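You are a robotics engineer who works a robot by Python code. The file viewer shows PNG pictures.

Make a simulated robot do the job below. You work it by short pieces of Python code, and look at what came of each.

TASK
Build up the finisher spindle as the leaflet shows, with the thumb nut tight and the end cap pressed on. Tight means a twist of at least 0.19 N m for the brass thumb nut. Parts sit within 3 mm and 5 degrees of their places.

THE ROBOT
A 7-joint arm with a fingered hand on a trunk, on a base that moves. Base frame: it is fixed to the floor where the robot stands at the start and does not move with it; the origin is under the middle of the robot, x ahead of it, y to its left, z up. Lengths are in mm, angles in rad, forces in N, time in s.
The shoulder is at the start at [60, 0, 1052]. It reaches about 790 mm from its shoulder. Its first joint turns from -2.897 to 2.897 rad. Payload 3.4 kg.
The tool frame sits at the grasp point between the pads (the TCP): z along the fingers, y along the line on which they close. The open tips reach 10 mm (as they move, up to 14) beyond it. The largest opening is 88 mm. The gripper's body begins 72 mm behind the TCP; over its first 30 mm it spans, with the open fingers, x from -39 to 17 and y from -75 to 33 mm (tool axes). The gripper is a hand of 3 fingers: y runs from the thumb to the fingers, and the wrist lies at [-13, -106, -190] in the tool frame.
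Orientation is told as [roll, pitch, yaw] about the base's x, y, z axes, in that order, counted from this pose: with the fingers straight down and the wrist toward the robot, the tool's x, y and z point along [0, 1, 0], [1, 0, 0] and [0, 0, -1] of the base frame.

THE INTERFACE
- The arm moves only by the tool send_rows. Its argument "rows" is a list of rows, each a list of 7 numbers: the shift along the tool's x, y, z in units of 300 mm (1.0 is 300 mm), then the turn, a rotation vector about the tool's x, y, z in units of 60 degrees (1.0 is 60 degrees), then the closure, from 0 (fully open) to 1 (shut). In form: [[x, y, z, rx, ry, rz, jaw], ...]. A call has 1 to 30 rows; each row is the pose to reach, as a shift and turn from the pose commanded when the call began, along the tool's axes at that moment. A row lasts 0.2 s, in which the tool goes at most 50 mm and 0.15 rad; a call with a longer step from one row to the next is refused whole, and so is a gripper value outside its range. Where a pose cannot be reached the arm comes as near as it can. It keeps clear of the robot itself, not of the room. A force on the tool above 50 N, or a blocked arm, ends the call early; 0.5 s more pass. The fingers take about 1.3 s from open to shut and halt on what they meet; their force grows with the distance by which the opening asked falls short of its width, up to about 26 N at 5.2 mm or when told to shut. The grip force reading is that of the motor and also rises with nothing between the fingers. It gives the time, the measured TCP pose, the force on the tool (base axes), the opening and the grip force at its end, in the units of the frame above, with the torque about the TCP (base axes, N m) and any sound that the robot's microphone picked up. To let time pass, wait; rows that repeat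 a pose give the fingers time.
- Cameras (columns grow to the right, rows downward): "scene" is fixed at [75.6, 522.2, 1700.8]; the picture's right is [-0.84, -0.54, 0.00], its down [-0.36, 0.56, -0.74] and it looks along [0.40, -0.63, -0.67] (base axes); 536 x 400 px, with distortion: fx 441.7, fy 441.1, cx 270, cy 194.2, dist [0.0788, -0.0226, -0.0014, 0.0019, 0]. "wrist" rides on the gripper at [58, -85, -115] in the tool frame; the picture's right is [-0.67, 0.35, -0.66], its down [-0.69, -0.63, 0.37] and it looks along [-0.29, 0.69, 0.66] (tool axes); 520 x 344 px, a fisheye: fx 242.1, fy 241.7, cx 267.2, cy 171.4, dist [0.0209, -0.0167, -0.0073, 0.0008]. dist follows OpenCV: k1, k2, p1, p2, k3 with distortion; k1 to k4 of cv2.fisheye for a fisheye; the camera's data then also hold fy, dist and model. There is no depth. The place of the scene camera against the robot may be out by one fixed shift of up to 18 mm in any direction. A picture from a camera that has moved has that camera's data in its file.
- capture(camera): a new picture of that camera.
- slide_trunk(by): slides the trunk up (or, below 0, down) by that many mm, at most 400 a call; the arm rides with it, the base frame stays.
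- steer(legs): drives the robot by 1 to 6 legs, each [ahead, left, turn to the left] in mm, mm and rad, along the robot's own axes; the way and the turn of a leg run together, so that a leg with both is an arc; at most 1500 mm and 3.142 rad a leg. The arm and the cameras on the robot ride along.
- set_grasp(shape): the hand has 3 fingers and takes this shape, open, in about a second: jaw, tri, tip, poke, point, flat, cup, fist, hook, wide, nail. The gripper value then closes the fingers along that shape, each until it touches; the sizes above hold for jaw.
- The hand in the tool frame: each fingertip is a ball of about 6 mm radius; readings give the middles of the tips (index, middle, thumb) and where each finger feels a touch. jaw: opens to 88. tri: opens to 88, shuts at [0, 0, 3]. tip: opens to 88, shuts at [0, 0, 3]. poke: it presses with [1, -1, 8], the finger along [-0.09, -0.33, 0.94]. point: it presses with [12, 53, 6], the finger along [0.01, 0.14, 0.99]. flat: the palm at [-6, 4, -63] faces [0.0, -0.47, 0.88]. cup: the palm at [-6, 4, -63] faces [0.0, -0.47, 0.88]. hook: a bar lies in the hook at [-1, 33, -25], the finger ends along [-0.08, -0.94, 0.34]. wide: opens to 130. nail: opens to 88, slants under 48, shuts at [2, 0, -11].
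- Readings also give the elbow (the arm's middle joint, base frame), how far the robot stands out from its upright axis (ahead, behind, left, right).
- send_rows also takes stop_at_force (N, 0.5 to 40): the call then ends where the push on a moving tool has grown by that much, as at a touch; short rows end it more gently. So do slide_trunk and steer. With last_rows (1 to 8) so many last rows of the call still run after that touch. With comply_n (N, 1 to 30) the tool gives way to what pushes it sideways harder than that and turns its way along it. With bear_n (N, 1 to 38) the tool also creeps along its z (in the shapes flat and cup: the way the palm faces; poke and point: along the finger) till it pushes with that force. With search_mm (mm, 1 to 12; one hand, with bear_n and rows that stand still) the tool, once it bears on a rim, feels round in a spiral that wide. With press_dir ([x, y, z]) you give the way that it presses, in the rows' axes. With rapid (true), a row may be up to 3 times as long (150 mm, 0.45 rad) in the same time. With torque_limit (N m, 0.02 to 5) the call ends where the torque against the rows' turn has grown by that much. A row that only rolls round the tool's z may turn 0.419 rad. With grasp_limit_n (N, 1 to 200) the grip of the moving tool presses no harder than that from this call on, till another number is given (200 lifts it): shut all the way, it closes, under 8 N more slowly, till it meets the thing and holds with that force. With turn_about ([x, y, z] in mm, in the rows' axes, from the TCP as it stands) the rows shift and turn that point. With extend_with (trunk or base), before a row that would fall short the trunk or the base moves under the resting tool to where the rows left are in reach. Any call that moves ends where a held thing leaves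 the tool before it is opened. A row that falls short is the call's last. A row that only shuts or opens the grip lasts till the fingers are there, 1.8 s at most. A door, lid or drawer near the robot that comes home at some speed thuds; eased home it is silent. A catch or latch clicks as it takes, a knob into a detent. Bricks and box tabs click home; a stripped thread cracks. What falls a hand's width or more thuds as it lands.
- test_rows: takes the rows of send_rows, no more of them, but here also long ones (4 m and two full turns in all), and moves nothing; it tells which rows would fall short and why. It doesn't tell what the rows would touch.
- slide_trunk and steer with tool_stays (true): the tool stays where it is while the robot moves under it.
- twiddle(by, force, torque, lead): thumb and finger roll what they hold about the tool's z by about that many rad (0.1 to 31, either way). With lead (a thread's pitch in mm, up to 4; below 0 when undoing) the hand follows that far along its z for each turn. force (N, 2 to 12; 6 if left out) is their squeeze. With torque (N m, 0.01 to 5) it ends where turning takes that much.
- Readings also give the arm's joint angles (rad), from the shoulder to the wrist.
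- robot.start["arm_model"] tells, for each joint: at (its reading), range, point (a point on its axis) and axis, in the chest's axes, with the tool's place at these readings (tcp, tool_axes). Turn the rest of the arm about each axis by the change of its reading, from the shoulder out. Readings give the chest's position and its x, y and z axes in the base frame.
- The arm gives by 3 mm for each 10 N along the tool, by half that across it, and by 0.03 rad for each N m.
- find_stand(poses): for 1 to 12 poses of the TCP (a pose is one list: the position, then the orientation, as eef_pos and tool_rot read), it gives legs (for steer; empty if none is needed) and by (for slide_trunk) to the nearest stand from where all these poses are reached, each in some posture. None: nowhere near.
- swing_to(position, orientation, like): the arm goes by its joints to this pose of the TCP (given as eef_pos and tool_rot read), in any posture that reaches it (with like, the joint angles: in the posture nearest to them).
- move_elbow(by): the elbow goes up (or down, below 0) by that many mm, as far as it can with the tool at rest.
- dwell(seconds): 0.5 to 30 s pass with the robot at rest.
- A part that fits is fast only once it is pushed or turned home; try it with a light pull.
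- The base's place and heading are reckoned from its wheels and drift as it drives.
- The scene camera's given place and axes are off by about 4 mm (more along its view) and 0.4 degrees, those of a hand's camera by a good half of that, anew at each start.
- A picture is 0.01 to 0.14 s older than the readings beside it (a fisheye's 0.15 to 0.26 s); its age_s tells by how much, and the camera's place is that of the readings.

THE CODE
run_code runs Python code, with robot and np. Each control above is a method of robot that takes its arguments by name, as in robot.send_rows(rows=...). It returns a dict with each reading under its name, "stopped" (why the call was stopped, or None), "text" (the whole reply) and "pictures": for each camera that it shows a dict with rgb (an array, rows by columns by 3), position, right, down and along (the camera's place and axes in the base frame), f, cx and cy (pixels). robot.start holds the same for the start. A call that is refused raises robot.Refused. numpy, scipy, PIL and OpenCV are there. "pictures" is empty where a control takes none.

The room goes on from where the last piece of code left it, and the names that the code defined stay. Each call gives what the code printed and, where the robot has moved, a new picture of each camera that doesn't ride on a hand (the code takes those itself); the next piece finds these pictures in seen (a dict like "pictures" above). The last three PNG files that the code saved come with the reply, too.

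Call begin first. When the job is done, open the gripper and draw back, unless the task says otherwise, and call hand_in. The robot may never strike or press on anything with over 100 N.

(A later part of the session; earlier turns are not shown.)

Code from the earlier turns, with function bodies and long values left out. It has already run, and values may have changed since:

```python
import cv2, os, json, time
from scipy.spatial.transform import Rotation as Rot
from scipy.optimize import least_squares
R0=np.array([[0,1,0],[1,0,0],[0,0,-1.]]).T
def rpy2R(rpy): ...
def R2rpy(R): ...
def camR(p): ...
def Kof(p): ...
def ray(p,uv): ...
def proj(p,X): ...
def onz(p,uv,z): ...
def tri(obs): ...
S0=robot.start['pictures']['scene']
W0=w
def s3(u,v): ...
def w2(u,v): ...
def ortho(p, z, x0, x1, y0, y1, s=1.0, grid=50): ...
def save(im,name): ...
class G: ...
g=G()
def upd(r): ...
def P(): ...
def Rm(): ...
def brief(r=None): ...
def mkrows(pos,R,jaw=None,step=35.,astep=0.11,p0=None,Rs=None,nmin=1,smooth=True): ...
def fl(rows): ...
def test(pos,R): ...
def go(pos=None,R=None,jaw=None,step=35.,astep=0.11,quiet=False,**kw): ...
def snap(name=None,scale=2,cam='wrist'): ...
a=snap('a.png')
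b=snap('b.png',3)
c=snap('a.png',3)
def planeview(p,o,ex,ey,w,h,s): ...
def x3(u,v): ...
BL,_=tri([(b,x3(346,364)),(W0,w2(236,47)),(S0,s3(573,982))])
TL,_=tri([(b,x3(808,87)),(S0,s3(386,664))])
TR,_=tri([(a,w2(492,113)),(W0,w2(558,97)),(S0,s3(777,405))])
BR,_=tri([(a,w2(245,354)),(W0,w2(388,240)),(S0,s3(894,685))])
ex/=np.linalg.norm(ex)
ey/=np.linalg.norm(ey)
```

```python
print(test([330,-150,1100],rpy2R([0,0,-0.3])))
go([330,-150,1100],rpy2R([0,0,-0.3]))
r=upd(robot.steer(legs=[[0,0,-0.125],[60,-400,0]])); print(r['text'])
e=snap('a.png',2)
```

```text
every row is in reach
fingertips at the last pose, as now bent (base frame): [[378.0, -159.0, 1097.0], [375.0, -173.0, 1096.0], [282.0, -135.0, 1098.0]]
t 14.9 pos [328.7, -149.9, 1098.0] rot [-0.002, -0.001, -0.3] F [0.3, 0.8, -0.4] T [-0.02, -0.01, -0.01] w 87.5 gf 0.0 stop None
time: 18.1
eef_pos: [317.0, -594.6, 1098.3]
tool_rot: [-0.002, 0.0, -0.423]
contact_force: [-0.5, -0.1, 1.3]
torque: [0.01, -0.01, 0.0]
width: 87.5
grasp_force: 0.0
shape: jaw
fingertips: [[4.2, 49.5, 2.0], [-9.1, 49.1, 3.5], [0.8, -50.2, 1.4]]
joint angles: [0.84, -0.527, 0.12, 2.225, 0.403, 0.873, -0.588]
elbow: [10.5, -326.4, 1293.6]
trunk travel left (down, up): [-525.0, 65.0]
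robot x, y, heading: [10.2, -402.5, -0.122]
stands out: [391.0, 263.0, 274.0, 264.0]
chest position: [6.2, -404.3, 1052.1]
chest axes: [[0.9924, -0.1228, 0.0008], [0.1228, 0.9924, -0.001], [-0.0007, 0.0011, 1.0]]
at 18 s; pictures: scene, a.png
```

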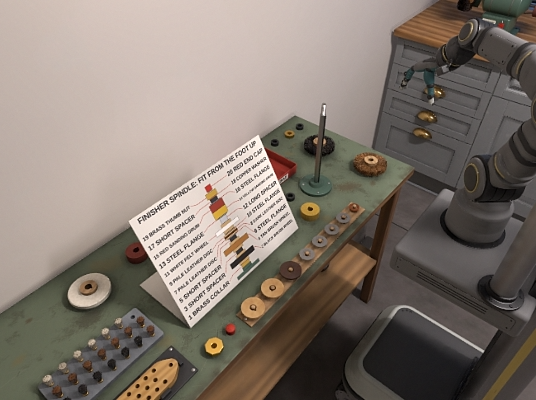

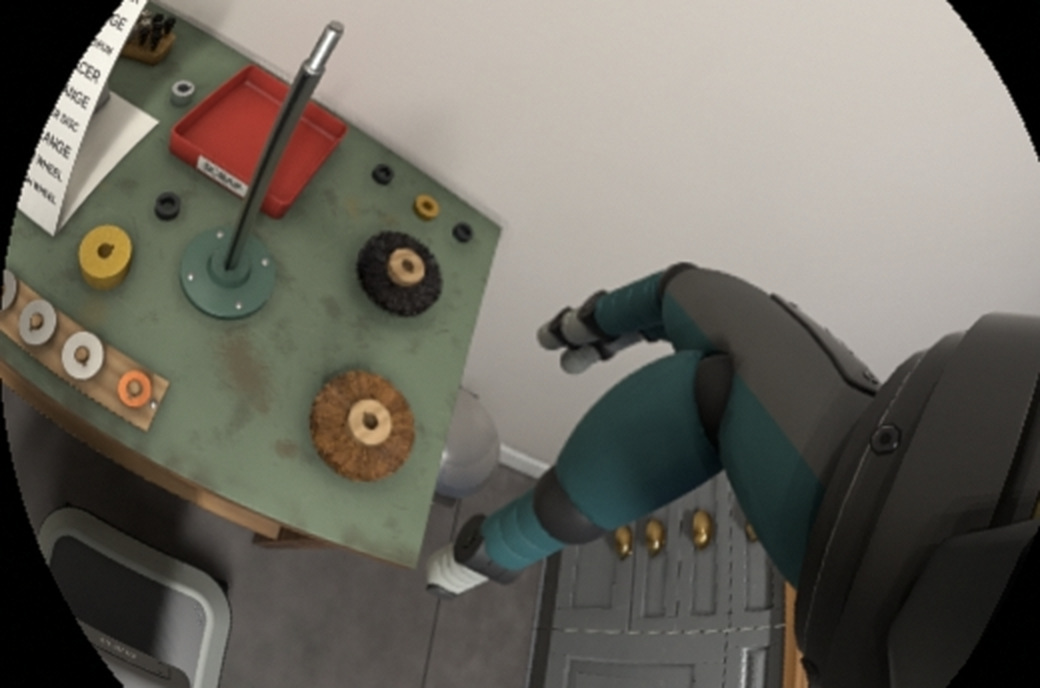

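```python
r=upd(robot.steer(legs=[[45,0,0]])); brief(); print(r['robot x, y, heading'])
def crop(p,X,half=40,s=8,name=None):
    u,v=proj(p,X) if len(X)==3 else X
    M=np.array([[s,0,s*(half-u)],[0,s,s*(half-v)]],float)
    im=cv2.warpAffine(p['rgb'],M,(2*half*s,2*half*s),flags=cv2.INTER_CUBIC)
    if name: save(im,name)
    return im
def vview(p,X,halfmm=40,s=6,up=np.array([0,0,1.])):
    # virtual pinhole view centred on X, upright
    X=np.array(X,float); d=X-p['position']; d/=np.linalg.norm(d)
    ex=np.cross(d,up); ex/=np.linalg.norm(ex); ey=np.cross(d,ex)
    return planeview(p,X-halfmm*ex-halfmm*ey,ex,ey,2*halfmm,2*halfmm,s)
TOP=np.array([536.5,-477,1055.])
go([440,-560,1040],rpy2R([0,0,-0.3])); f1=snap('a.png',2)
go([470,-545,1000],rpy2R([0,0,0.3])); f2=snap('b.png',2)
save(np.hstack([vview(f1,TOP-[0,0,25],50,7),vview(f2,TOP-[0,0,25],50,7)]),'c.png')
```

```text
t 19.1 pos [360.4, -600.7, 1099.5] rot [-0.002, 0.0, -0.423] F [0.1, 1.0, 0.4] T [0.0, 0.0, -0.01] w 87.5 gf 0.3 stop None
[54.1, -411.3, -0.12]
t 20.4 pos [440.7, -560.0, 1038.0] rot [-0.001, 0.002, -0.299] F [0.1, 0.1, 0.2] T [-0.03, 0.03, -0.02] w 87.5 gf 0.0 stop None
t 22.2 pos [469.8, -545.4, 1000.5] rot [-0.002, 0.0, 0.299] F [0.6, -0.4, 0.2] T [-0.01, 0.01, 0.03] w 87.5 gf 0.1 stop None
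at 22 s; pictures: scene, a.png, b.png, c.png
```

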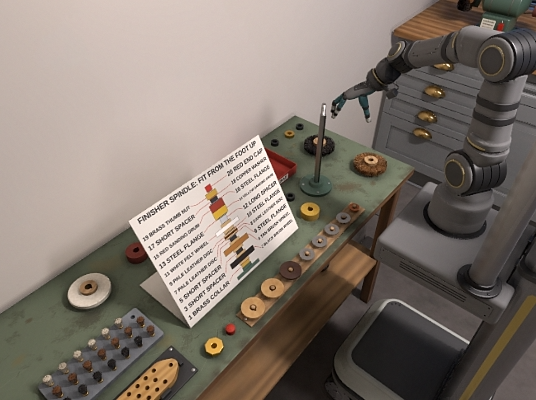

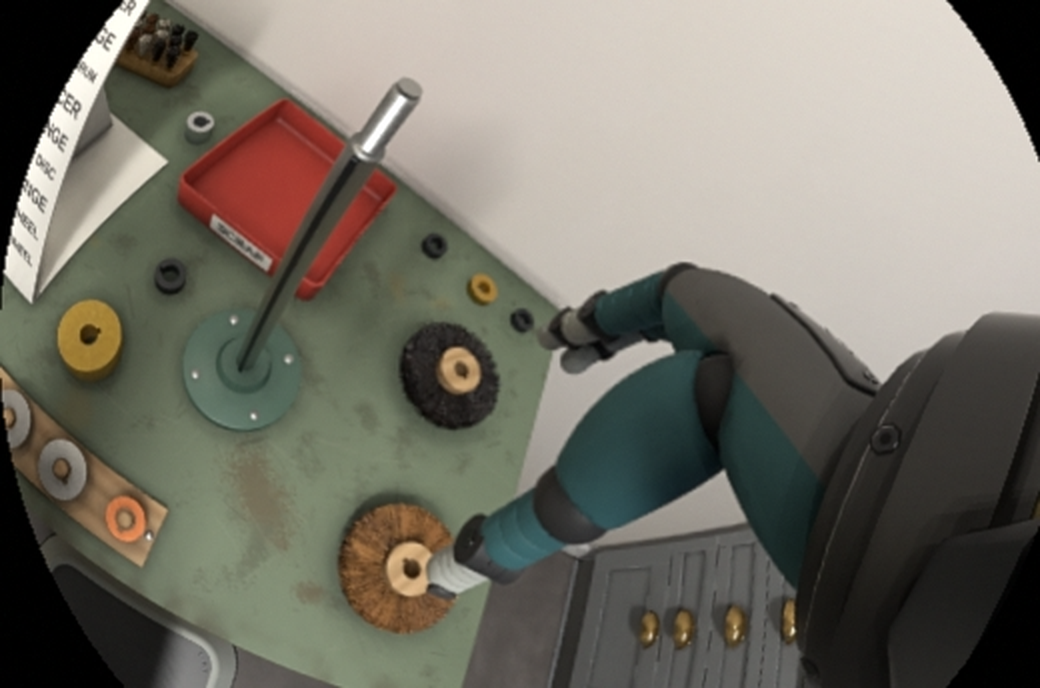

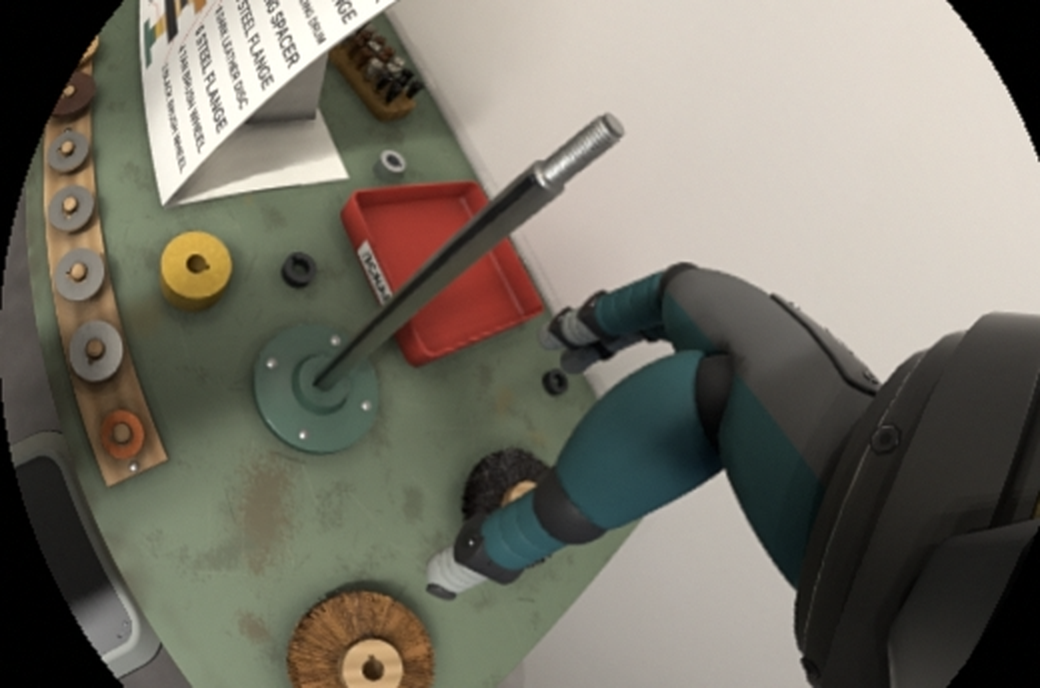

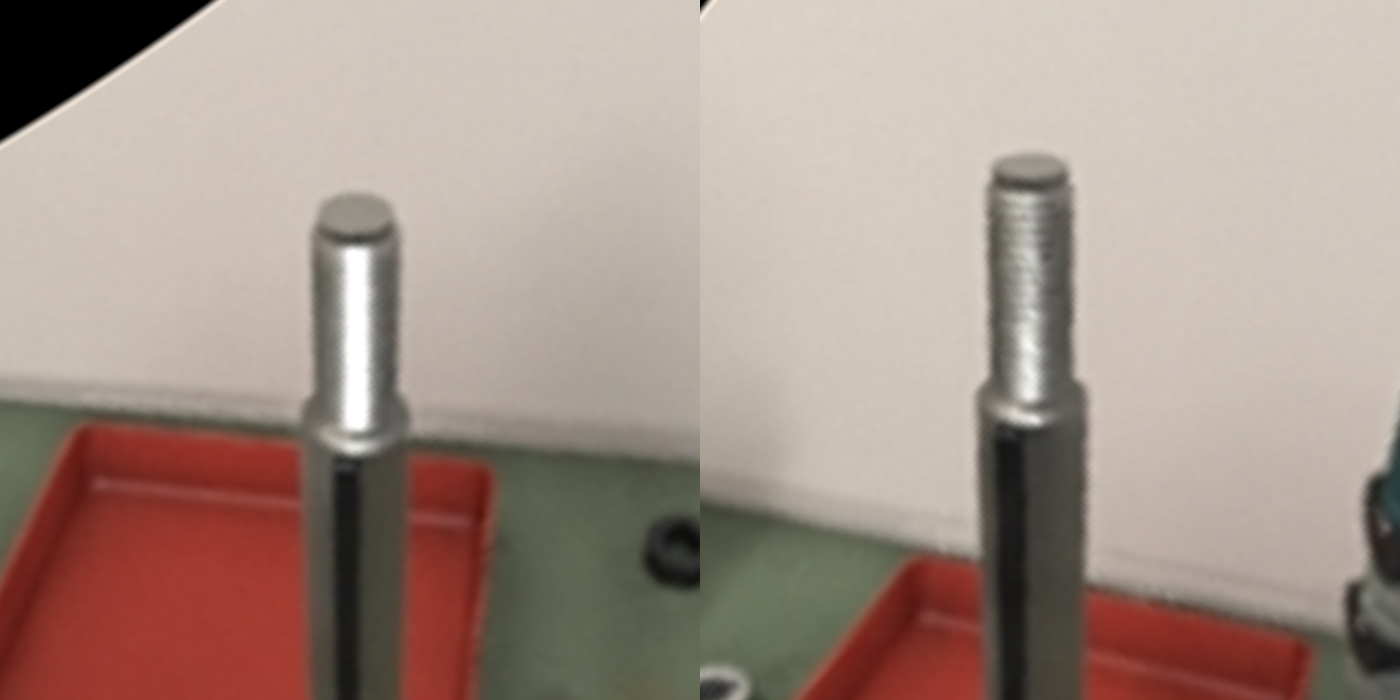

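```python
views=[]
def safe_go(pos,R,**kw):
    t=test(pos,R)
    if not t.startswith('every row'): print('SKIP',pos,t); return None
    return go(pos,R,**kw)
for pos,rpy in [([480,-590,1090],[0,0,0.3]),([600,-570,1110],[0,0,0.6]),([610,-560,1090],[0,0,0.9]),([520,-540,1110],[0,0,0.0]),([500,-500,1110],[0,0,-0.7]),([440,-440,1090],[0,0,-1.3]),([440,-400,1000],[0,0,-1.3])]:
    if safe_go(pos,rpy2R(rpy)) is not None:
        robot.dwell(seconds=0.5); views.append(snap())
ims=[vview(v,TOP-[0,0,25],45,4) for v in views]
while len(ims)<8: ims.append(ims[0]*0)
save(np.vstack([np.hstack(ims[:4]),np.hstack(ims[4:8])]),'a.png')
ims=[v['rgb'] for v in views]
while len(ims)<9: ims.append(ims[0]*0)
save(np.vstack([np.hstack(ims[:3]),np.hstack(ims[3:6]),np.hstack(ims[6:9])]),'b.png')
for v in [f1,f2]+views: dd=v['position']-TOP; print(v['id'],v['position'],np.degrees(np.arctan2(dd[1],dd[0])))
```

```text
t 23.5 pos [479.6, -588.1, 1088.5] rot [-0.002, 0.002, 0.299] F [-0.2, 0.5, -0.1] T [0.03, 0.05, 0.02] w 87.5 gf 0.1 stop None
t 25.8 pos [600.5, -573.4, 1111.8] rot [0.005, -0.007, 0.596] F [0.7, -0.1, -0.6] T [0.01, 0.02, -0.01] w 87.5 gf 0.1 stop None
t 27.5 pos [609.7, -558.3, 1089.8] rot [-0.002, 0.003, 0.907] F [0.5, 0.5, 0.1] T [0.02, 0.02, -0.02] w 87.5 gf 0.0 stop None
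t 30.6 pos [520.6, -538.5, 1110.0] rot [-0.001, -0.001, -0.004] F [0.1, -0.3, 0.1] T [-0.04, -0.02, -0.04] w 87.5 gf 0.1 stop None
t 33.1 pos [500.4, -499.8, 1109.1] rot [0.005, -0.003, -0.7] F [-0.7, 0.7, -0.5] T [-0.03, 0.0, -0.01] w 87.5 gf 0.0 stop None
t 35.7 pos [439.2, -440.3, 1092.4] rot [-0.003, -0.002, -1.295] F [-0.2, 0.5, -0.7] T [0.0, 0.01, 0.02] w 87.5 gf 0.0 stop None
t 37.4 pos [440.6, -401.5, 999.5] rot [0.0, 0.004, -1.303] F [0.1, 0.2, 0.2] T [0.03, -0.02, 0.02] w 87.5 gf 0.1 stop None
5 [ 377.7 -480.7 1151.3] -178.66526426758017
6 [ 371.7 -514.  1115.2] -167.34609253437395
7 [ 382.4 -558.6 1204.7] -152.09760427574923
8 [ 497.8 -573.3 1225.4] -111.89367314172844
9 [ 512.  -589.5 1203.1] -102.28591608099666
10 [ 435.1 -481.5 1225.2] -177.45895518576637
11 [ 471.8 -400.4 1223.6] 130.18602528018954
12 [ 474.  -343.2 1205.1] 115.03798826199522
13 [ 473.1 -304.2 1112.9] 110.1479936609243
at 38 s; pictures: scene, a.png, b.png
```

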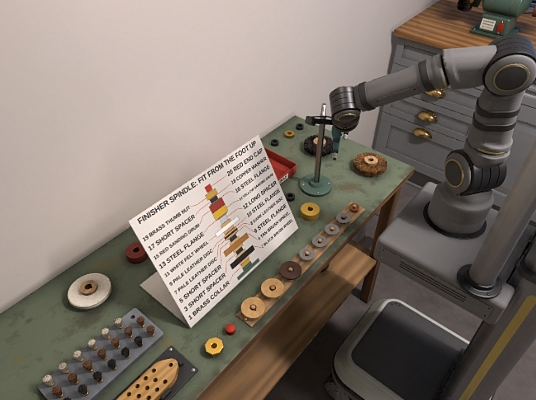

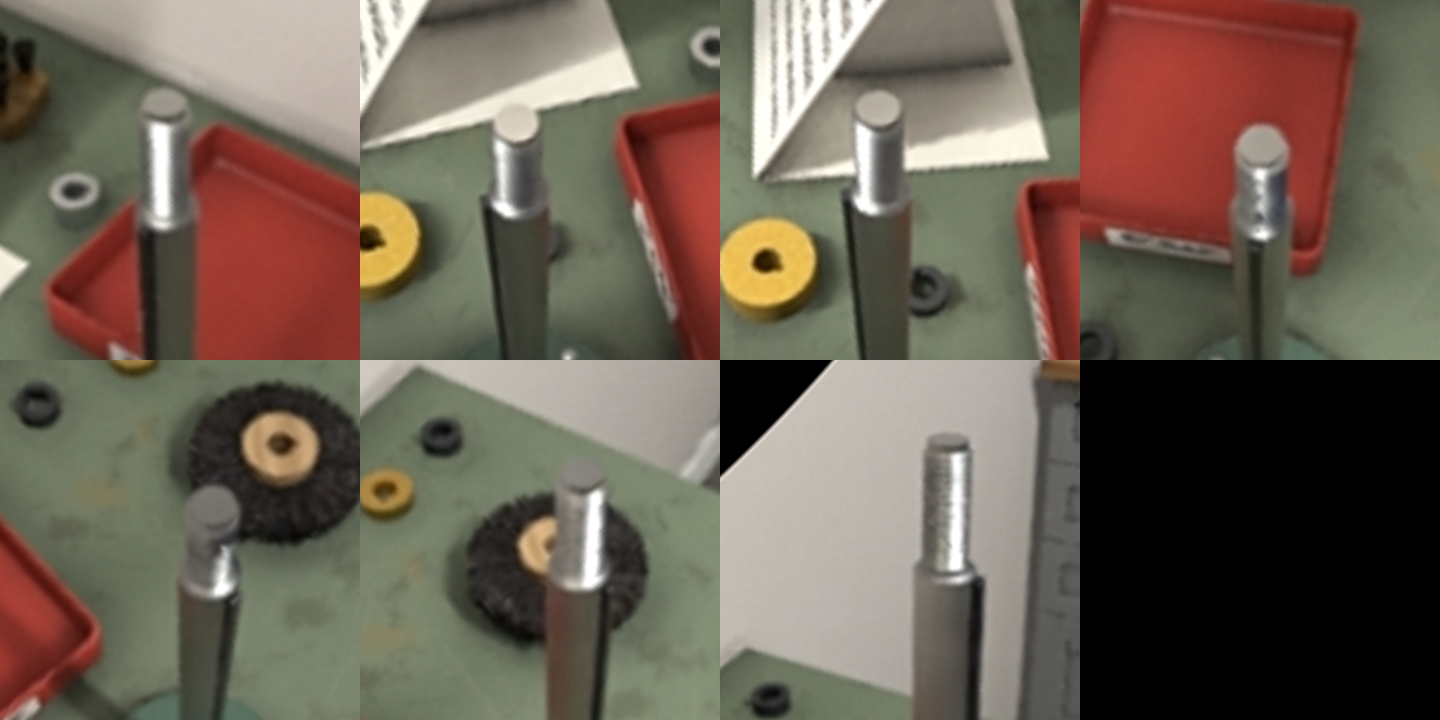

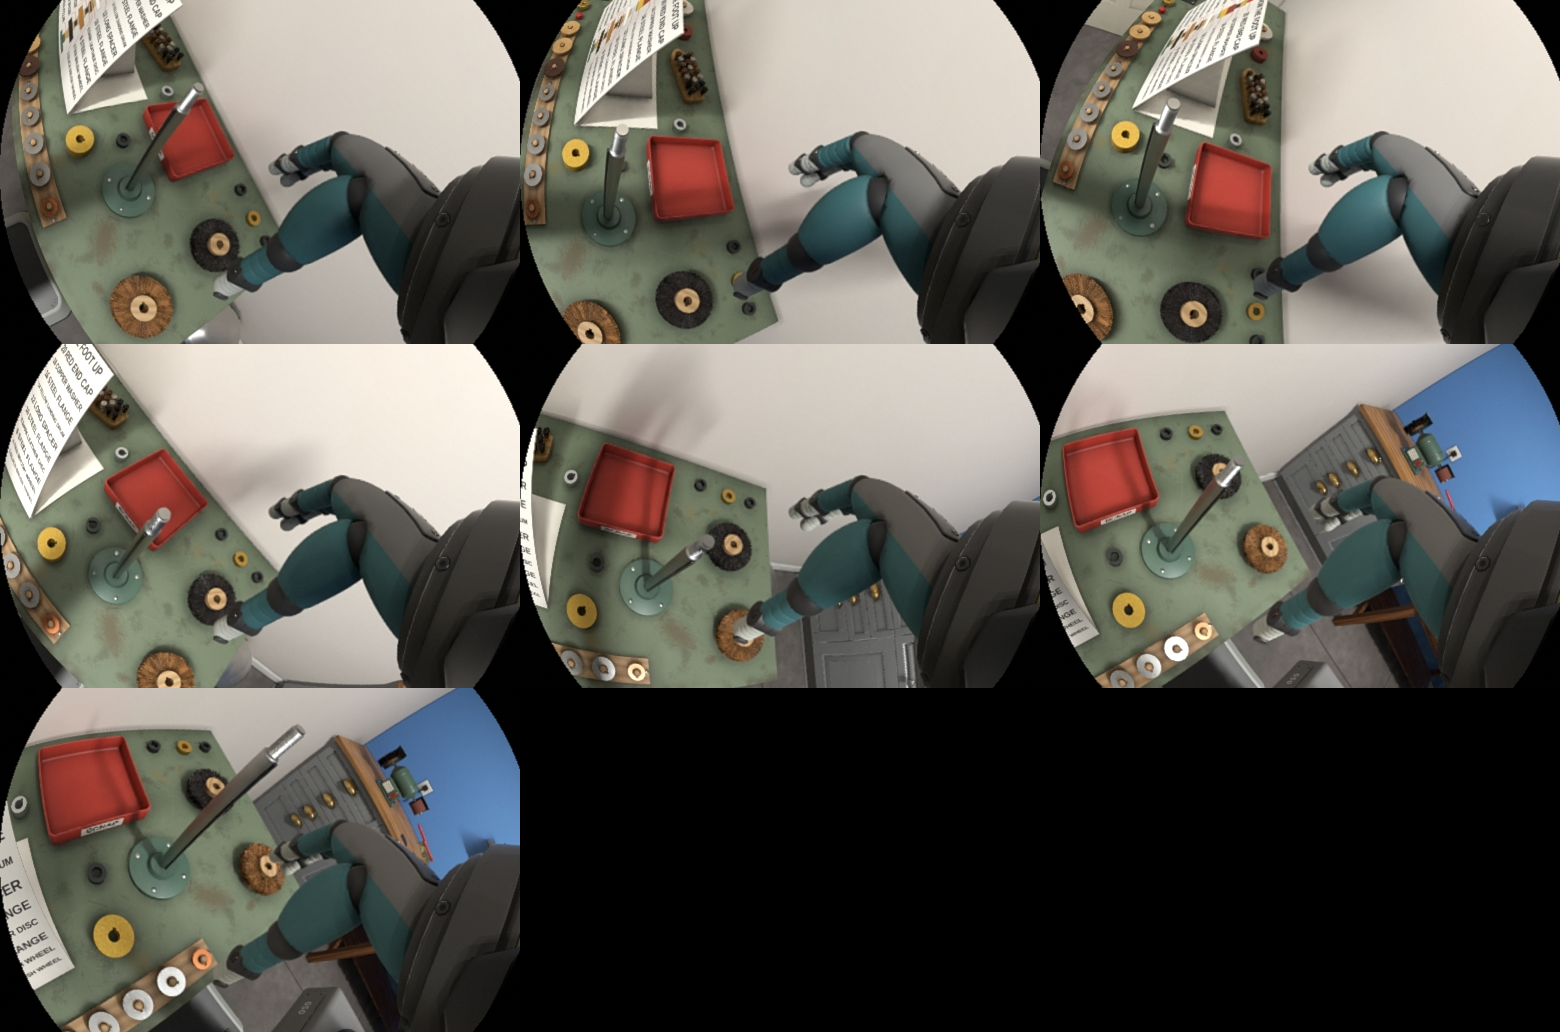

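```python
from scipy.ndimage import map_coordinates, gaussian_filter1d
def sample(p,uv):
    im=p['rgb'].astype(np.float32); sh=uv.shape[:-1]; uv=uv.reshape(-1,2)
    if '_sp' not in p:
        from scipy.ndimage import spline_filter
        p['_sp']=[spline_filter(im[...,k],order=3) for k in range(3)]
    return np.stack([map_coordinates(p['_sp'][k],[uv[:,1],uv[:,0]],order=3,mode='nearest',prefilter=False) for k in range(3)],-1).reshape(*sh,3)
def circ(c,r,th,Rc=np.eye(3)):
    th=np.asarray(th); r=np.asarray(r)
    loc=np.stack([r*np.cos(th),r*np.sin(th),0*r*th],-1)
    return np.array(c)+loc@Rc.T
def edges(p,c,r,win=2.5,n=48,Rc=np.eye(3),sign=0,thr=4,ths=None):
    th=np.linspace(0,2*np.pi,n,endpoint=False) if ths is None else np.array(ths)
    rr=r+np.arange(-win,win+1e-6,0.1)
    X=circ(c,rr[None,:],th[:,None],Rc); uv=proj(p,X.reshape(-1,3)).reshape(len(th),len(rr),2)
    I=sample(p,uv); I=255*(np.clip(I,0,255)/255)**1.0
    D=gaussian_filter1d(I,2.0,axis=1,order=1,mode='nearest')*10
    Gm=np.linalg.norm(D,axis=2) if sign==0 else sign*D.sum(2)/1.73
    out=[]
    for i in range(len(th)):
        j=int(np.argmax(Gm[i]))
        if j<2 or j>len(rr)-3 or Gm[i,j]<thr: continue
        u=uv[i,j]
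        if not(2<u[0]<p['rgb'].shape[1]-3 and 2<u[1]<p['rgb'].shape[0]-3): continue
        out.append(u)
    return np.array(out).reshape(-1,2)
HE=np.zeros(6)
def corr(p,he=None):
    he=HE if he is None else he
    q=dict(p)
    if p['model']!='fisheye': return q
    if '_raw' not in p: p['_raw']=(np.array(p['position'],float),camR(p))
    o,Rc=p['_raw']; q['_raw']=p['_raw']
    Rn=Rc@Rot.from_rotvec(he[3:]).as_matrix()
    q['position']=o+Rc@he[:3]; q['right'],q['down'],q['along']=Rn.T
    return q
def fit1(p,c,r,win=3.,iters=3,fixr=False,sign=0,n=48,thr=4,ths=None):
    c=np.array(c,float)
    for it in range(iters):
        uv=edges(p,c,r,win if it==0 else min(win,1.8),n,sign=sign,thr=thr,ths=ths)
        if len(uv)<8: return None
        X=onz(p,uv,c[2])[:,:2]
        f=lambda a: np.linalg.norm(X-a[:2],axis=1)-(r if fixr else a[2])
        s=least_squares(f,[c[0],c[1],r],loss='cauchy',f_scale=0.3)
        c[:2]=s.x[:2]
        if not fixr: r=s.x[2]
    res=f(s.x); ok=np.abs(res)<0.7
    return c,r,uv[ok],ok.sum()/n
cal=[f1,f2]+views
tiles=[]
for X,h in [([489,-351,780],40),([435,-670,792],40),([620,-670,792],40),([536.5,-477,767],60)]:
    row=[cv2.resize(ortho(v,X[2],X[0]-h,X[0]+h,X[1]-h,X[1]+h,2.0,0),(170,170)) for v in cal]
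    tiles.append(np.hstack(row))
save(np.vstack(tiles),'a.png')
```

```text
at 38 s; pictures: a.png
```

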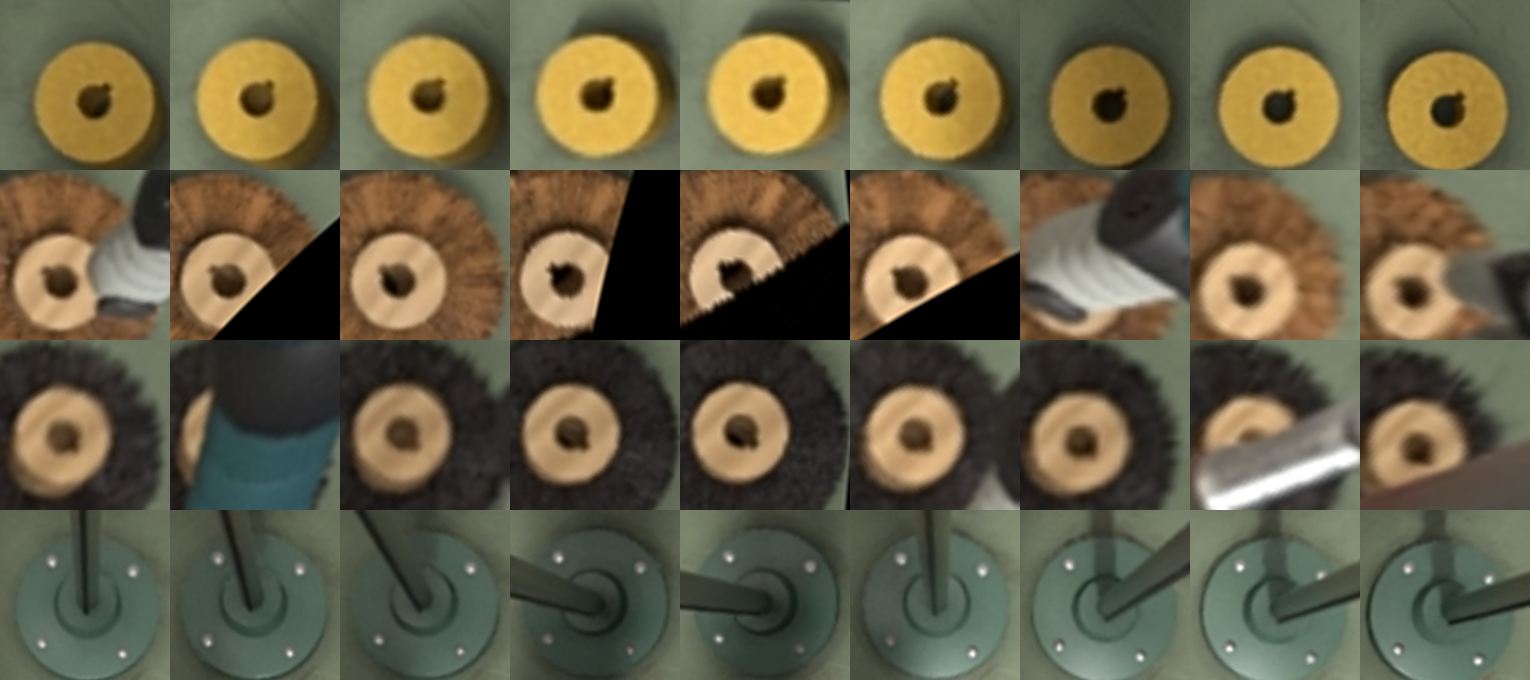

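```python
def bright(p,X,h=6):
    s=5; im=ortho(p,X[2],X[0]-h,X[0]+h,X[1]-h,X[1]+h,s,0).astype(float).mean(2)
    im=cv2.GaussianBlur(im,(0,0),3); m=np.median(im); mx=im.max()
    if mx-m<25: return None
    w_=np.clip(im-(m+0.35*(mx-m)),0,None); I,J=np.mgrid[:im.shape[0],:im.shape[1]]
    i=(w_*I).sum()/w_.sum(); j=(w_*J).sum()/w_.sum()
    return proj(p,[X[0]+h-i/s,X[1]+h-j/s,X[2]])
def t2w(X,h,u,v): return np.array([X[0]+h-v*2*h/170,X[1]+h-u*2*h/170,X[2]])
YC=[489,-351,780]; TC=[435,-670,792]; BC=[620,-670,792]; FC=[536.5,-477,767]
init_y=[(95,101),(87,99),(88,96),(88,95),(89,93),(90,97),(90,105),(88,106),(88,110)]
init_t=[(60,112),(58,112),(58,111),(56,109),None,(60,113),None,(58,121),None]
init_b=[(63,96),None,(63,94),(62,93),(62,91),(65,97),(61,101),None,(58,108)]
init_s=[[(52,51),(133,61),(123,144),(42,135)],[(48,48),(130,59),(120,143),(38,131)],[None,(131,58),(122,141),(39,130)],[(49,47),(130,57),(120,140),(38,129)],[(49,46),(130,56),(120,139),(38,129)],[(51,48),(132,60),(122,143),(40,131)],[(50,55),None,(121,147),(39,137)],[(50,57),None,(122,148),(40,139)],[(49,58),(129,70),(119,150),(37,140)]]
init_top=[None,None,(164,103),(517-360,122),(877-720,109),(1262-1080,144),(213,508-360),(583-360,475-360),(947-720,442-360)]
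obsC=[];obsP=[]
for i,v in enumerate(cal):
    for k,(C,ini,r) in enumerate([(YC,init_y,28),(TC,init_t,22.3),(BC,init_b,22.3)]):
        if ini[i] is None: continue
        c0=t2w(C,40,*ini[i])
        o=fit1(v,c0,r,2.5)
        if o and o[3]>0.4: obsC.append((i,k,o[2])); print(i,k,o[0],round(o[1],2),o[3])
    for k in range(4):
        if init_s[i][k] is None: continue
        uv=bright(v,t2w(FC,60,*init_s[i][k]))
        if uv is not None: obsP.append((i,k,uv))
def vpix(p,X,halfmm,s,u,v):
    X=np.array(X,float); d=X-p['position']; d/=np.linalg.norm(d)
    ex=np.cross(d,[0,0,1.]); ex/=np.linalg.norm(ex); ey=np.cross(d,ex)
    return proj(p,X+(u/s-halfmm)*ex+(v/s-halfmm)*ey)
obsP.append((0,4,vpix(f1,TOP-[0,0,25],50,7,356,213)));obsP.append((1,4,vpix(f2,TOP-[0,0,25],50,7,331,165)))
for i in range(2,9): obsP.append((i,4,vpix(cal[i],TOP-[0,0,25],45,4,*init_top[i])))
def resid(x,usehe=True):
    he=x[:6] if usehe else np.zeros(6); Cs=x[6:18].reshape(3,4); Ps=x[18:].reshape(5,3); cs=[corr(v,he) for v in cal]; out=[]
    for i,k,uv in obsC:
        X=onz(cs[i],uv,Cs[k,2]); dist=np.linalg.norm(Cs[k,:3]-cs[i]['position'])
        out.append((np.linalg.norm(X[:,:2]-Cs[k,:2],axis=1)-Cs[k,3])*242/dist*0.35)
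    for i,k,uv in obsP: out.append(proj(cs[i],Ps[k])-uv)
    out.append(x[:3]/2.5*0.3); out.append(x[3:6]/0.005*0.3)
    return np.concatenate(out)
x0=np.r_[np.zeros(6),YC,28,TC,22,BC,22,np.array([t2w(FC,60,*q) for q in init_s[0]]).ravel(),TOP]
s0=least_squares(lambda x:resid(x,False),x0,loss='soft_l1',f_scale=0.3); print('no he',np.sqrt(np.mean(s0.fun**2)))
s=least_squares(resid,x0,loss='soft_l1',f_scale=0.3); print('he',np.sqrt(np.mean(s.fun**2)),s.x[:3],s.x[3:6]*1000)
print(s.x[6:18].reshape(3,4)); print(s.x[18:].reshape(5,3))
cov=np.linalg.inv(s.jac.T@s.jac)*np.mean(s.fun**2); print(np.sqrt(np.diag(cov))[:6]*[1,1,1,1000,1000,1000])
for i,k,uv in obsP:
    if k==4: print(i,proj(corr(cal[i],s.x[:6]),s.x[30:33])-uv)
```

```text
0 0 [ 481.05 -355.18  780.  ] 27.89 1.0
0 1 [ 422.43 -658.53  792.  ] 22.14 0.7916666666666666
0 2 [ 614.98 -659.28  792.  ] 22.3 0.8958333333333334
1 0 [ 482.33 -351.71  780.  ] 28.15 1.0
1 1 [ 422.96 -657.24  792.  ] 22.14 0.6458333333333334
2 0 [ 483.75 -352.24  780.  ] 28.21 1.0
2 1 [ 422.91 -657.27  792.  ] 22.29 0.9791666666666666
2 2 [ 616.47 -659.06  792.  ] 22.51 0.8333333333333334
3 0 [ 484.15 -351.81  780.  ] 28.18 1.0
3 1 [ 423.59 -656.94  792.  ] 22.22 0.6875
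3 2 [ 616.42 -658.5   792.  ] 22.53 0.8958333333333334
4 0 [ 485.   -352.37  780.  ] 28.05 1.0
4 2 [ 617.06 -658.26  792.  ] 22.54 0.8541666666666666
5 0 [ 482.82 -353.57  780.  ] 28.15 1.0
5 1 [ 421.82 -658.65  792.  ] 22.34 0.5833333333333334
5 2 [ 615.49 -660.48  792.  ] 22.6 0.8958333333333334
6 0 [ 479.29 -352.8   780.  ] 28.08 0.9791666666666666
6 2 [ 612.35 -658.35  792.  ] 22.47 0.75
7 0 [ 478.61 -352.75  780.  ] 28.09 1.0
7 1 [ 418.18 -657.17  792.  ] 22.22 0.9375
8 0 [ 476.83 -351.96  780.  ] 28.0 1.0
8 2 [ 609.23 -656.36  792.  ] 22.24 0.625
no he 0.5647728674179358
he 0.2140891986216602 [-1.86 -0.54 -2.53] [ 3.18 -1.67 -0.43]
[[ 480.26 -349.73  779.76   28.18]
 [ 421.16 -654.91  792.57   22.12]
 [ 614.96 -656.89  790.21   22.55]]
[[ 559.09 -449.09  766.39]
 [ 552.22 -506.58  766.15]
 [ 493.97 -499.4   765.51]
 [ 501.3  -441.63  766.93]
 [ 528.22 -474.2  1058.6 ]]
[1.64 0.97 1.67 1.1  0.78 0.86]
0 [-0.03 -0.63]
1 [-1.1   2.08]
2 [-0.17  1.44]
3 [-0.11  0.2 ]
4 [ 0.5  -1.08]
5 [-1.1   0.14]
6 [ 1.11 -1.17]
7 [-0.05  0.1 ]
8 [ 0.21 -1.86]
at 38 s; pictures: none, as the robot has not moved
```

```python
HE=s.x[:6].copy()
SP=np.array([527.5,-474.2]); ZT=755.3
_snap=snap
def snap(name=None,scale=2,cam='wrist'):
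    return corr(_snap(name,scale,cam))
go([380,-400,1080],rpy2R([0,0,-0.8]))
def setjaw(j,n=1,**kw):
    g.jaw=j
    return upd(robot.send_rows(rows=[[0,0,0,0,0,0,float(j)]]*n,**kw))
def shape(sh):
    g.jaw=0.0; g.shape=sh
    return upd(robot.set_grasp(shape=sh))
tabs={}; rows_=[]
for sh in ['tip','tri','nail']:
    shape(sh); ims=[]; tabs[sh]=[]
    for j in [0,0.3,0.5,0.65,0.8]:
        r=setjaw(j,3); print(sh,j,r['width'],r['fingertips'],r['grasp_force']); tabs[sh].append((j,r['width'],r['fingertips']))
        if j in(0,0.5,0.65): ims.append(snap()['rgb'])
    rows_.append(np.hstack(ims))
save(np.vstack(rows_),'a.png')
shape('tip'); setjaw(0.6)
```

```text
t 40.0 pos [378.3, -400.2, 1080.5] rot [0.001, -0.002, -0.801] F [-0.5, -0.1, -0.5] T [0.03, -0.04, -0.01] w 87.5 gf 0.2 stop None
tip 0 85.9 [[0.2, 48.5, 2.1], [-7.8, -2.9, -39.4], [0.8, -50.2, 1.4]] 0.0
tip 0.3 64.4 [[0.3, 36.8, 3.1], [-7.5, -3.0, -39.5], [0.2, -37.4, 3.1]] 0.1
tip 0.5 43.3 [[-0.1, 27.8, 4.2], [-7.5, -3.0, -39.5], [0.2, -29.2, 3.3]] 0.1
tip 0.65 31.3 [[-0.5, 21.9, 3.0], [-7.5, -3.0, -39.5], [-0.2, -22.0, 1.9]] 0.0
tip 0.8 16.1 [[0.2, 14.9, 3.8], [-7.6, -3.1, -38.6], [0.1, -14.5, 2.4]] 0.0
tri 0 86.1 [[6.3, 48.4, 2.2], [-7.1, 50.8, 3.4], [-0.1, -50.6, 0.9]] 0.0
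tri 0.3 63.7 [[6.1, 37.2, 4.4], [-7.9, 37.5, 2.8], [0.4, -37.0, 3.1]] 0.1
tri 0.5 43.8 [[7.2, 28.0, 3.2], [-7.6, 28.4, 3.0], [0.3, -28.9, 3.3]] 0.2
tri 0.65 28.9 [[8.4, 21.0, 4.4], [-7.6, 21.1, 3.1], [-0.1, -21.6, 1.8]] 0.2
tri 0.8 16.2 [[6.7, 14.7, 3.6], [-8.5, 14.9, 2.4], [0.3, -14.8, 3.5]] 0.0
nail 0 80.4 [[-0.3, 47.6, 1.2], [-7.9, -2.3, -39.2], [0.2, -49.3, 1.0]] 0.1
nail 0.3 36.3 [[1.4, 26.2, -9.2], [-6.5, -2.4, -40.3], [0.8, -26.3, -9.7]] 0.1
nail 0.5 43.4 [[1.2, 27.6, -10.3], [-6.5, -2.4, -40.3], [1.0, -28.6, -10.5]] 0.1
nail 0.65 30.4 [[1.0, 20.2, -11.7], [-6.5, -2.4, -40.3], [1.2, -20.9, -10.4]] 0.0
nail 0.8 18.6 [[2.4, 15.3, -11.3], [-6.5, -2.4, -40.3], [2.1, -15.3, -11.7]] 0.1
at 67 s; pictures: scene, a.png
```

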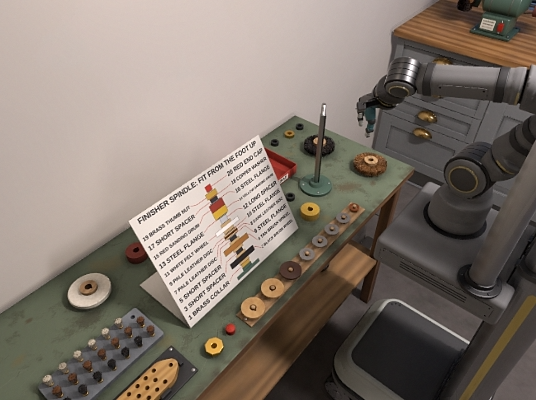

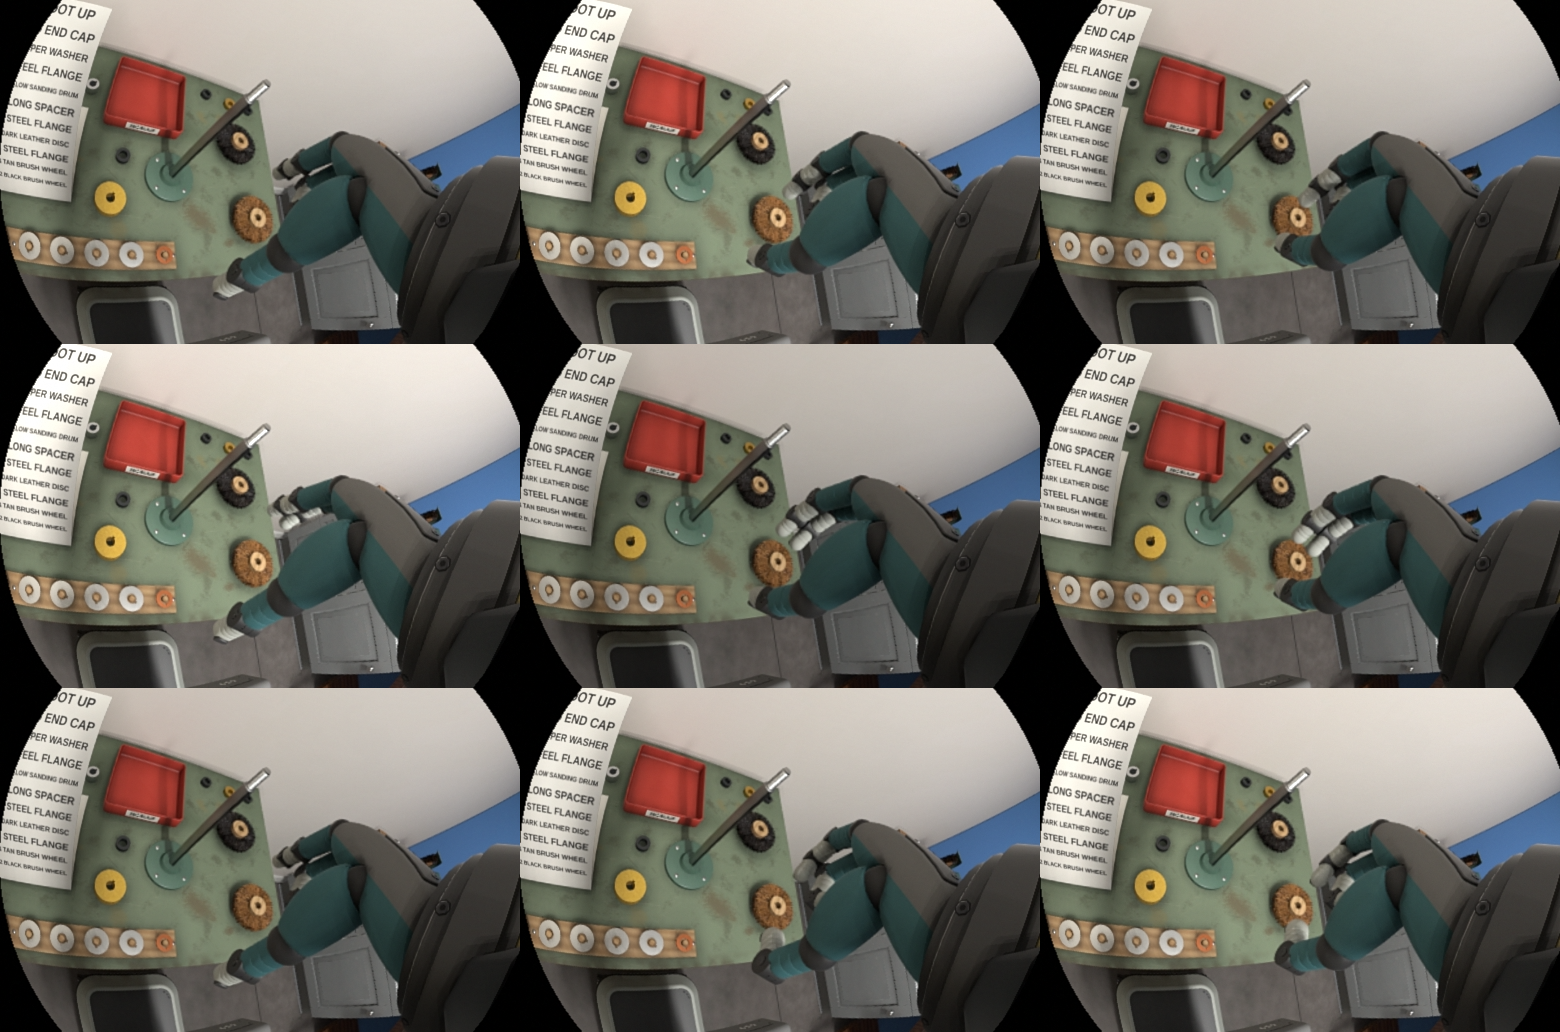

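```python
AM=robot.start['arm_model']
def GR(yaw_deg,phi_deg=30,pitch_deg=0):
    return Rot.from_euler('z',yaw_deg,degrees=True).as_matrix()@R0@Rot.from_euler('x',pitch_deg,degrees=True).as_matrix()@Rot.from_euler('y',phi_deg,degrees=True).as_matrix()
def fk(q,chest=None,axes=None):
    chest=np.array(g.last['chest position'] if chest is None else chest,float); A=np.array(g.last['chest axes'] if axes is None else axes,float).T
    Rr=np.eye(3); t=np.zeros(3); pts=[]
    for i in range(7):
        p_=np.array(AM['point'][i]); a_=np.array(AM['axis'][i]); a_=a_/np.linalg.norm(a_)
        pts.append(Rr@p_+t)
        Ri=Rot.from_rotvec(a_*(q[i]-AM['at'][i])).as_matrix()
        t=Rr@(p_-Ri@p_)+t; Rr=Rr@Ri
    pts.append(Rr@np.array(AM['tcp'])+t)
    return np.array(pts)@A.T+chest, A@Rr@np.array(AM['tool_axes']).T
def segd(a,b,c,d,n=25):
    u=np.linspace(0,1,n)[:,None]; p1=a+(b-a)*u; v=d-c
    tt=np.clip((p1-c)@v/(v@v),0,1); return np.min(np.linalg.norm(p1-(c+tt[:,None]*v),axis=1))
def clear(q=None):
    q=g.last['joint angles'] if q is None else q
    pts,_=fk(q); a_,b_=np.r_[SP,ZT],np.r_[SP,1060]
    return dict(fore=round(segd(pts[3],pts[5],a_,b_)),wr=round(segd(pts[5],pts[6],a_,b_)),elbow=pts[3].round(),wrist=pts[5].round())
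pts,Rr=fk(g.last['joint angles']); print(pts,Rr,P())
shape('tip')
go([400,-480,1130],GR(-45,15))
safe_go([560,-640,1100],GR(-45,30)); print(clear(),g.last['joint angles'])
safe_go([690,-680,930],GR(-60,30)); print(clear(),g.last['joint angles'])
robot.dwell(seconds=0.5); v1=snap('a.png')
save(ortho(v1,768,690,820,-770,-550,6,0),'b.png')
```

```text
[[ 112.07 -416.71  899.45]
 [ 112.11 -416.54 1052.95]
 [  66.33 -405.86 1115.35]
 [ -13.18 -371.99 1279.48]
 [  88.28 -352.4  1298.76]
 [ 296.42 -330.86 1270.33]
 [ 325.75 -361.39 1214.5 ]
 [ 379.25 -398.88 1080.74]] [[ 0.72  0.69  0.  ]
 [ 0.69 -0.72 -0.  ]
 [-0.    0.   -1.  ]] [ 378.3 -400.1 1080.4]
t 69.6 pos [400.8, -480.0, 1130.3] rot [0.256, -0.001, -0.783] F [0.4, -0.3, 0.2] T [0.0, 0.0, -0.01] w 77.1 gf 0.1 stop None
t 72.3 pos [560.0, -639.9, 1097.3] rot [0.526, 0.004, -0.786] F [-0.3, 0.9, 0.0] T [0.02, -0.01, -0.01] w 77.1 gf 0.1 stop None
{'fore': 282, 'wr': 239, 'elbow': array([ 180., -436., 1306.]), 'wrist': array([ 412., -640., 1257.])} [-0.192, 0.162, -0.778, 1.723, 0.745, 0.679, -0.138]
t 75.5 pos [691.1, -678.9, 932.0] rot [0.521, 0.003, -1.041] F [0.7, -1.3, -0.5] T [-0.02, 0.0, -0.01] w 77.1 gf 0.1 stop None
{'fore': 136, 'wr': 173, 'elbow': array([ 326., -454., 1202.]), 'wrist': array([ 547., -643., 1089.])} [-0.056, 0.857, -0.632, 1.346, 1.138, 0.393, -0.03]
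at 77 s; pictures: scene, a.png, b.png
```

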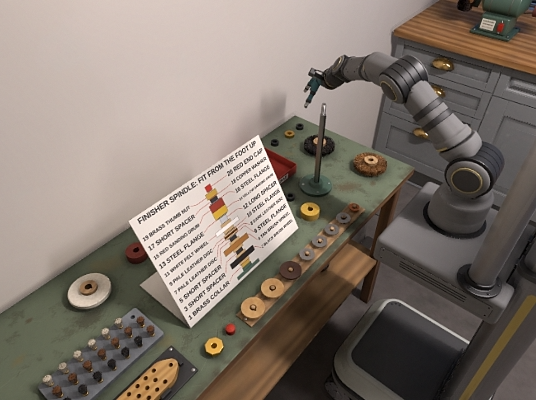

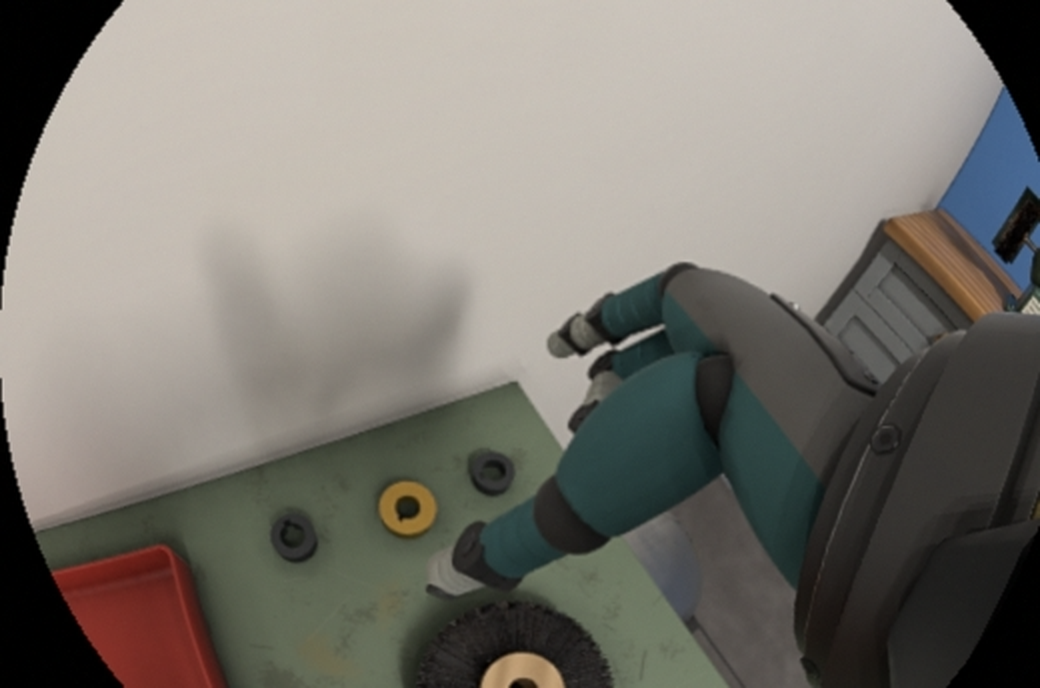

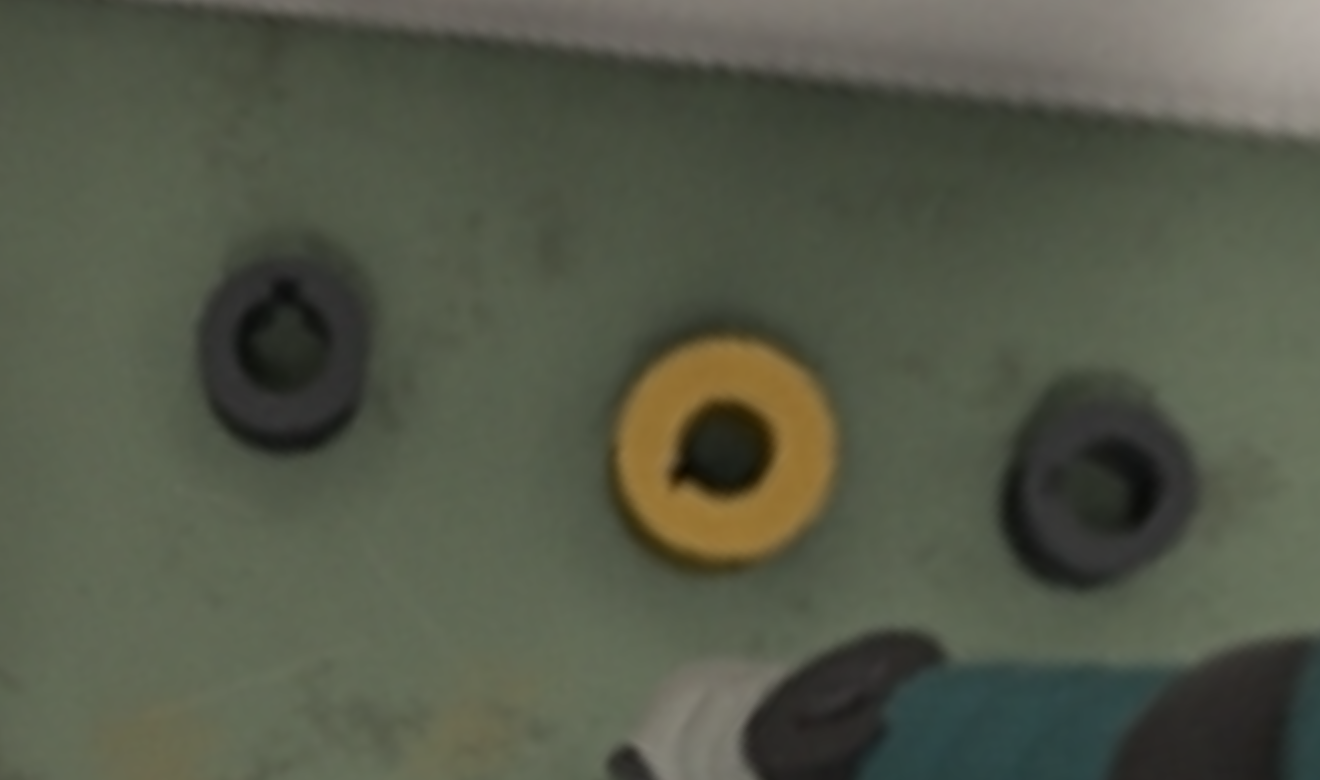

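```python
go([640,-640,1000],GR(-50,30))
r=upd(robot.steer(legs=[[0,-170,0]])); brief(); print(r['robot x, y, heading'])
safe_go([640,-660,960],GR(-50,30)); print(clear())
robot.dwell(seconds=0.5); v1=snap('a.png')
safe_go([745,-672,830],GR(-60,30)); print(clear(),g.last['joint angles'])
robot.dwell(seconds=0.5); v2=snap('b.png')
for v in (v1,v2):
    print(fit1(v,[745,-671,768],18,5,sign=-1)[0:2], fit1(v,[745,-671,768],8.3,4,sign=1)[:2])
save(np.hstack([ortho(v,768,715,775,-701,-641,10,0) for v in (v1,v2)]),'c.png')
```

```text
t 80.5 pos [638.7, -638.3, 998.4] rot [0.524, -0.002, -0.884] F [-0.3, -0.5, -1.0] T [-0.01, -0.02, -0.02] w 77.1 gf 0.0 stop None
t 82.5 pos [619.0, -808.6, 998.9] rot [0.525, -0.001, -0.879] F [1.8, 0.7, -0.4] T [0.0, 0.01, -0.02] w 77.1 gf 0.1 stop None
[29.1, -580.6, -0.122]
t 84.7 pos [641.6, -657.4, 961.7] rot [0.524, -0.002, -0.873] F [-0.9, 0.6, 0.2] T [0.0, 0.01, -0.01] w 77.1 gf 0.0 stop None
{'fore': 183, 'wr': 181, 'elbow': array([ 236., -543., 1268.]), 'wrist': array([ 492., -644., 1119.])}
t 88.7 pos [743.3, -672.9, 827.7] rot [0.522, 0.001, -1.05] F [-0.2, 0.8, 0.5] T [-0.01, 0.03, 0.0] w 77.1 gf 0.0 stop None
{'fore': 117, 'wr': 175, 'elbow': array([ 338., -519., 1114.]), 'wrist': array([ 600., -633.,  987.])} [-0.489, 1.244, -0.826, 1.175, 1.023, 0.279, 0.625]
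(array([ 744.18, -669.68,  768.  ]), np.float64(18.20276546488134)) (array([ 744.13, -669.7 ,  768.  ]), np.float64(7.948714752005495))
(array([ 745.62, -669.92,  768.  ]), np.float64(18.16410264886146)) (array([ 746.01, -670.02,  768.  ]), np.float64(7.998860584910409))
at 90 s; pictures: scene, a.png, b.png, c.png
```

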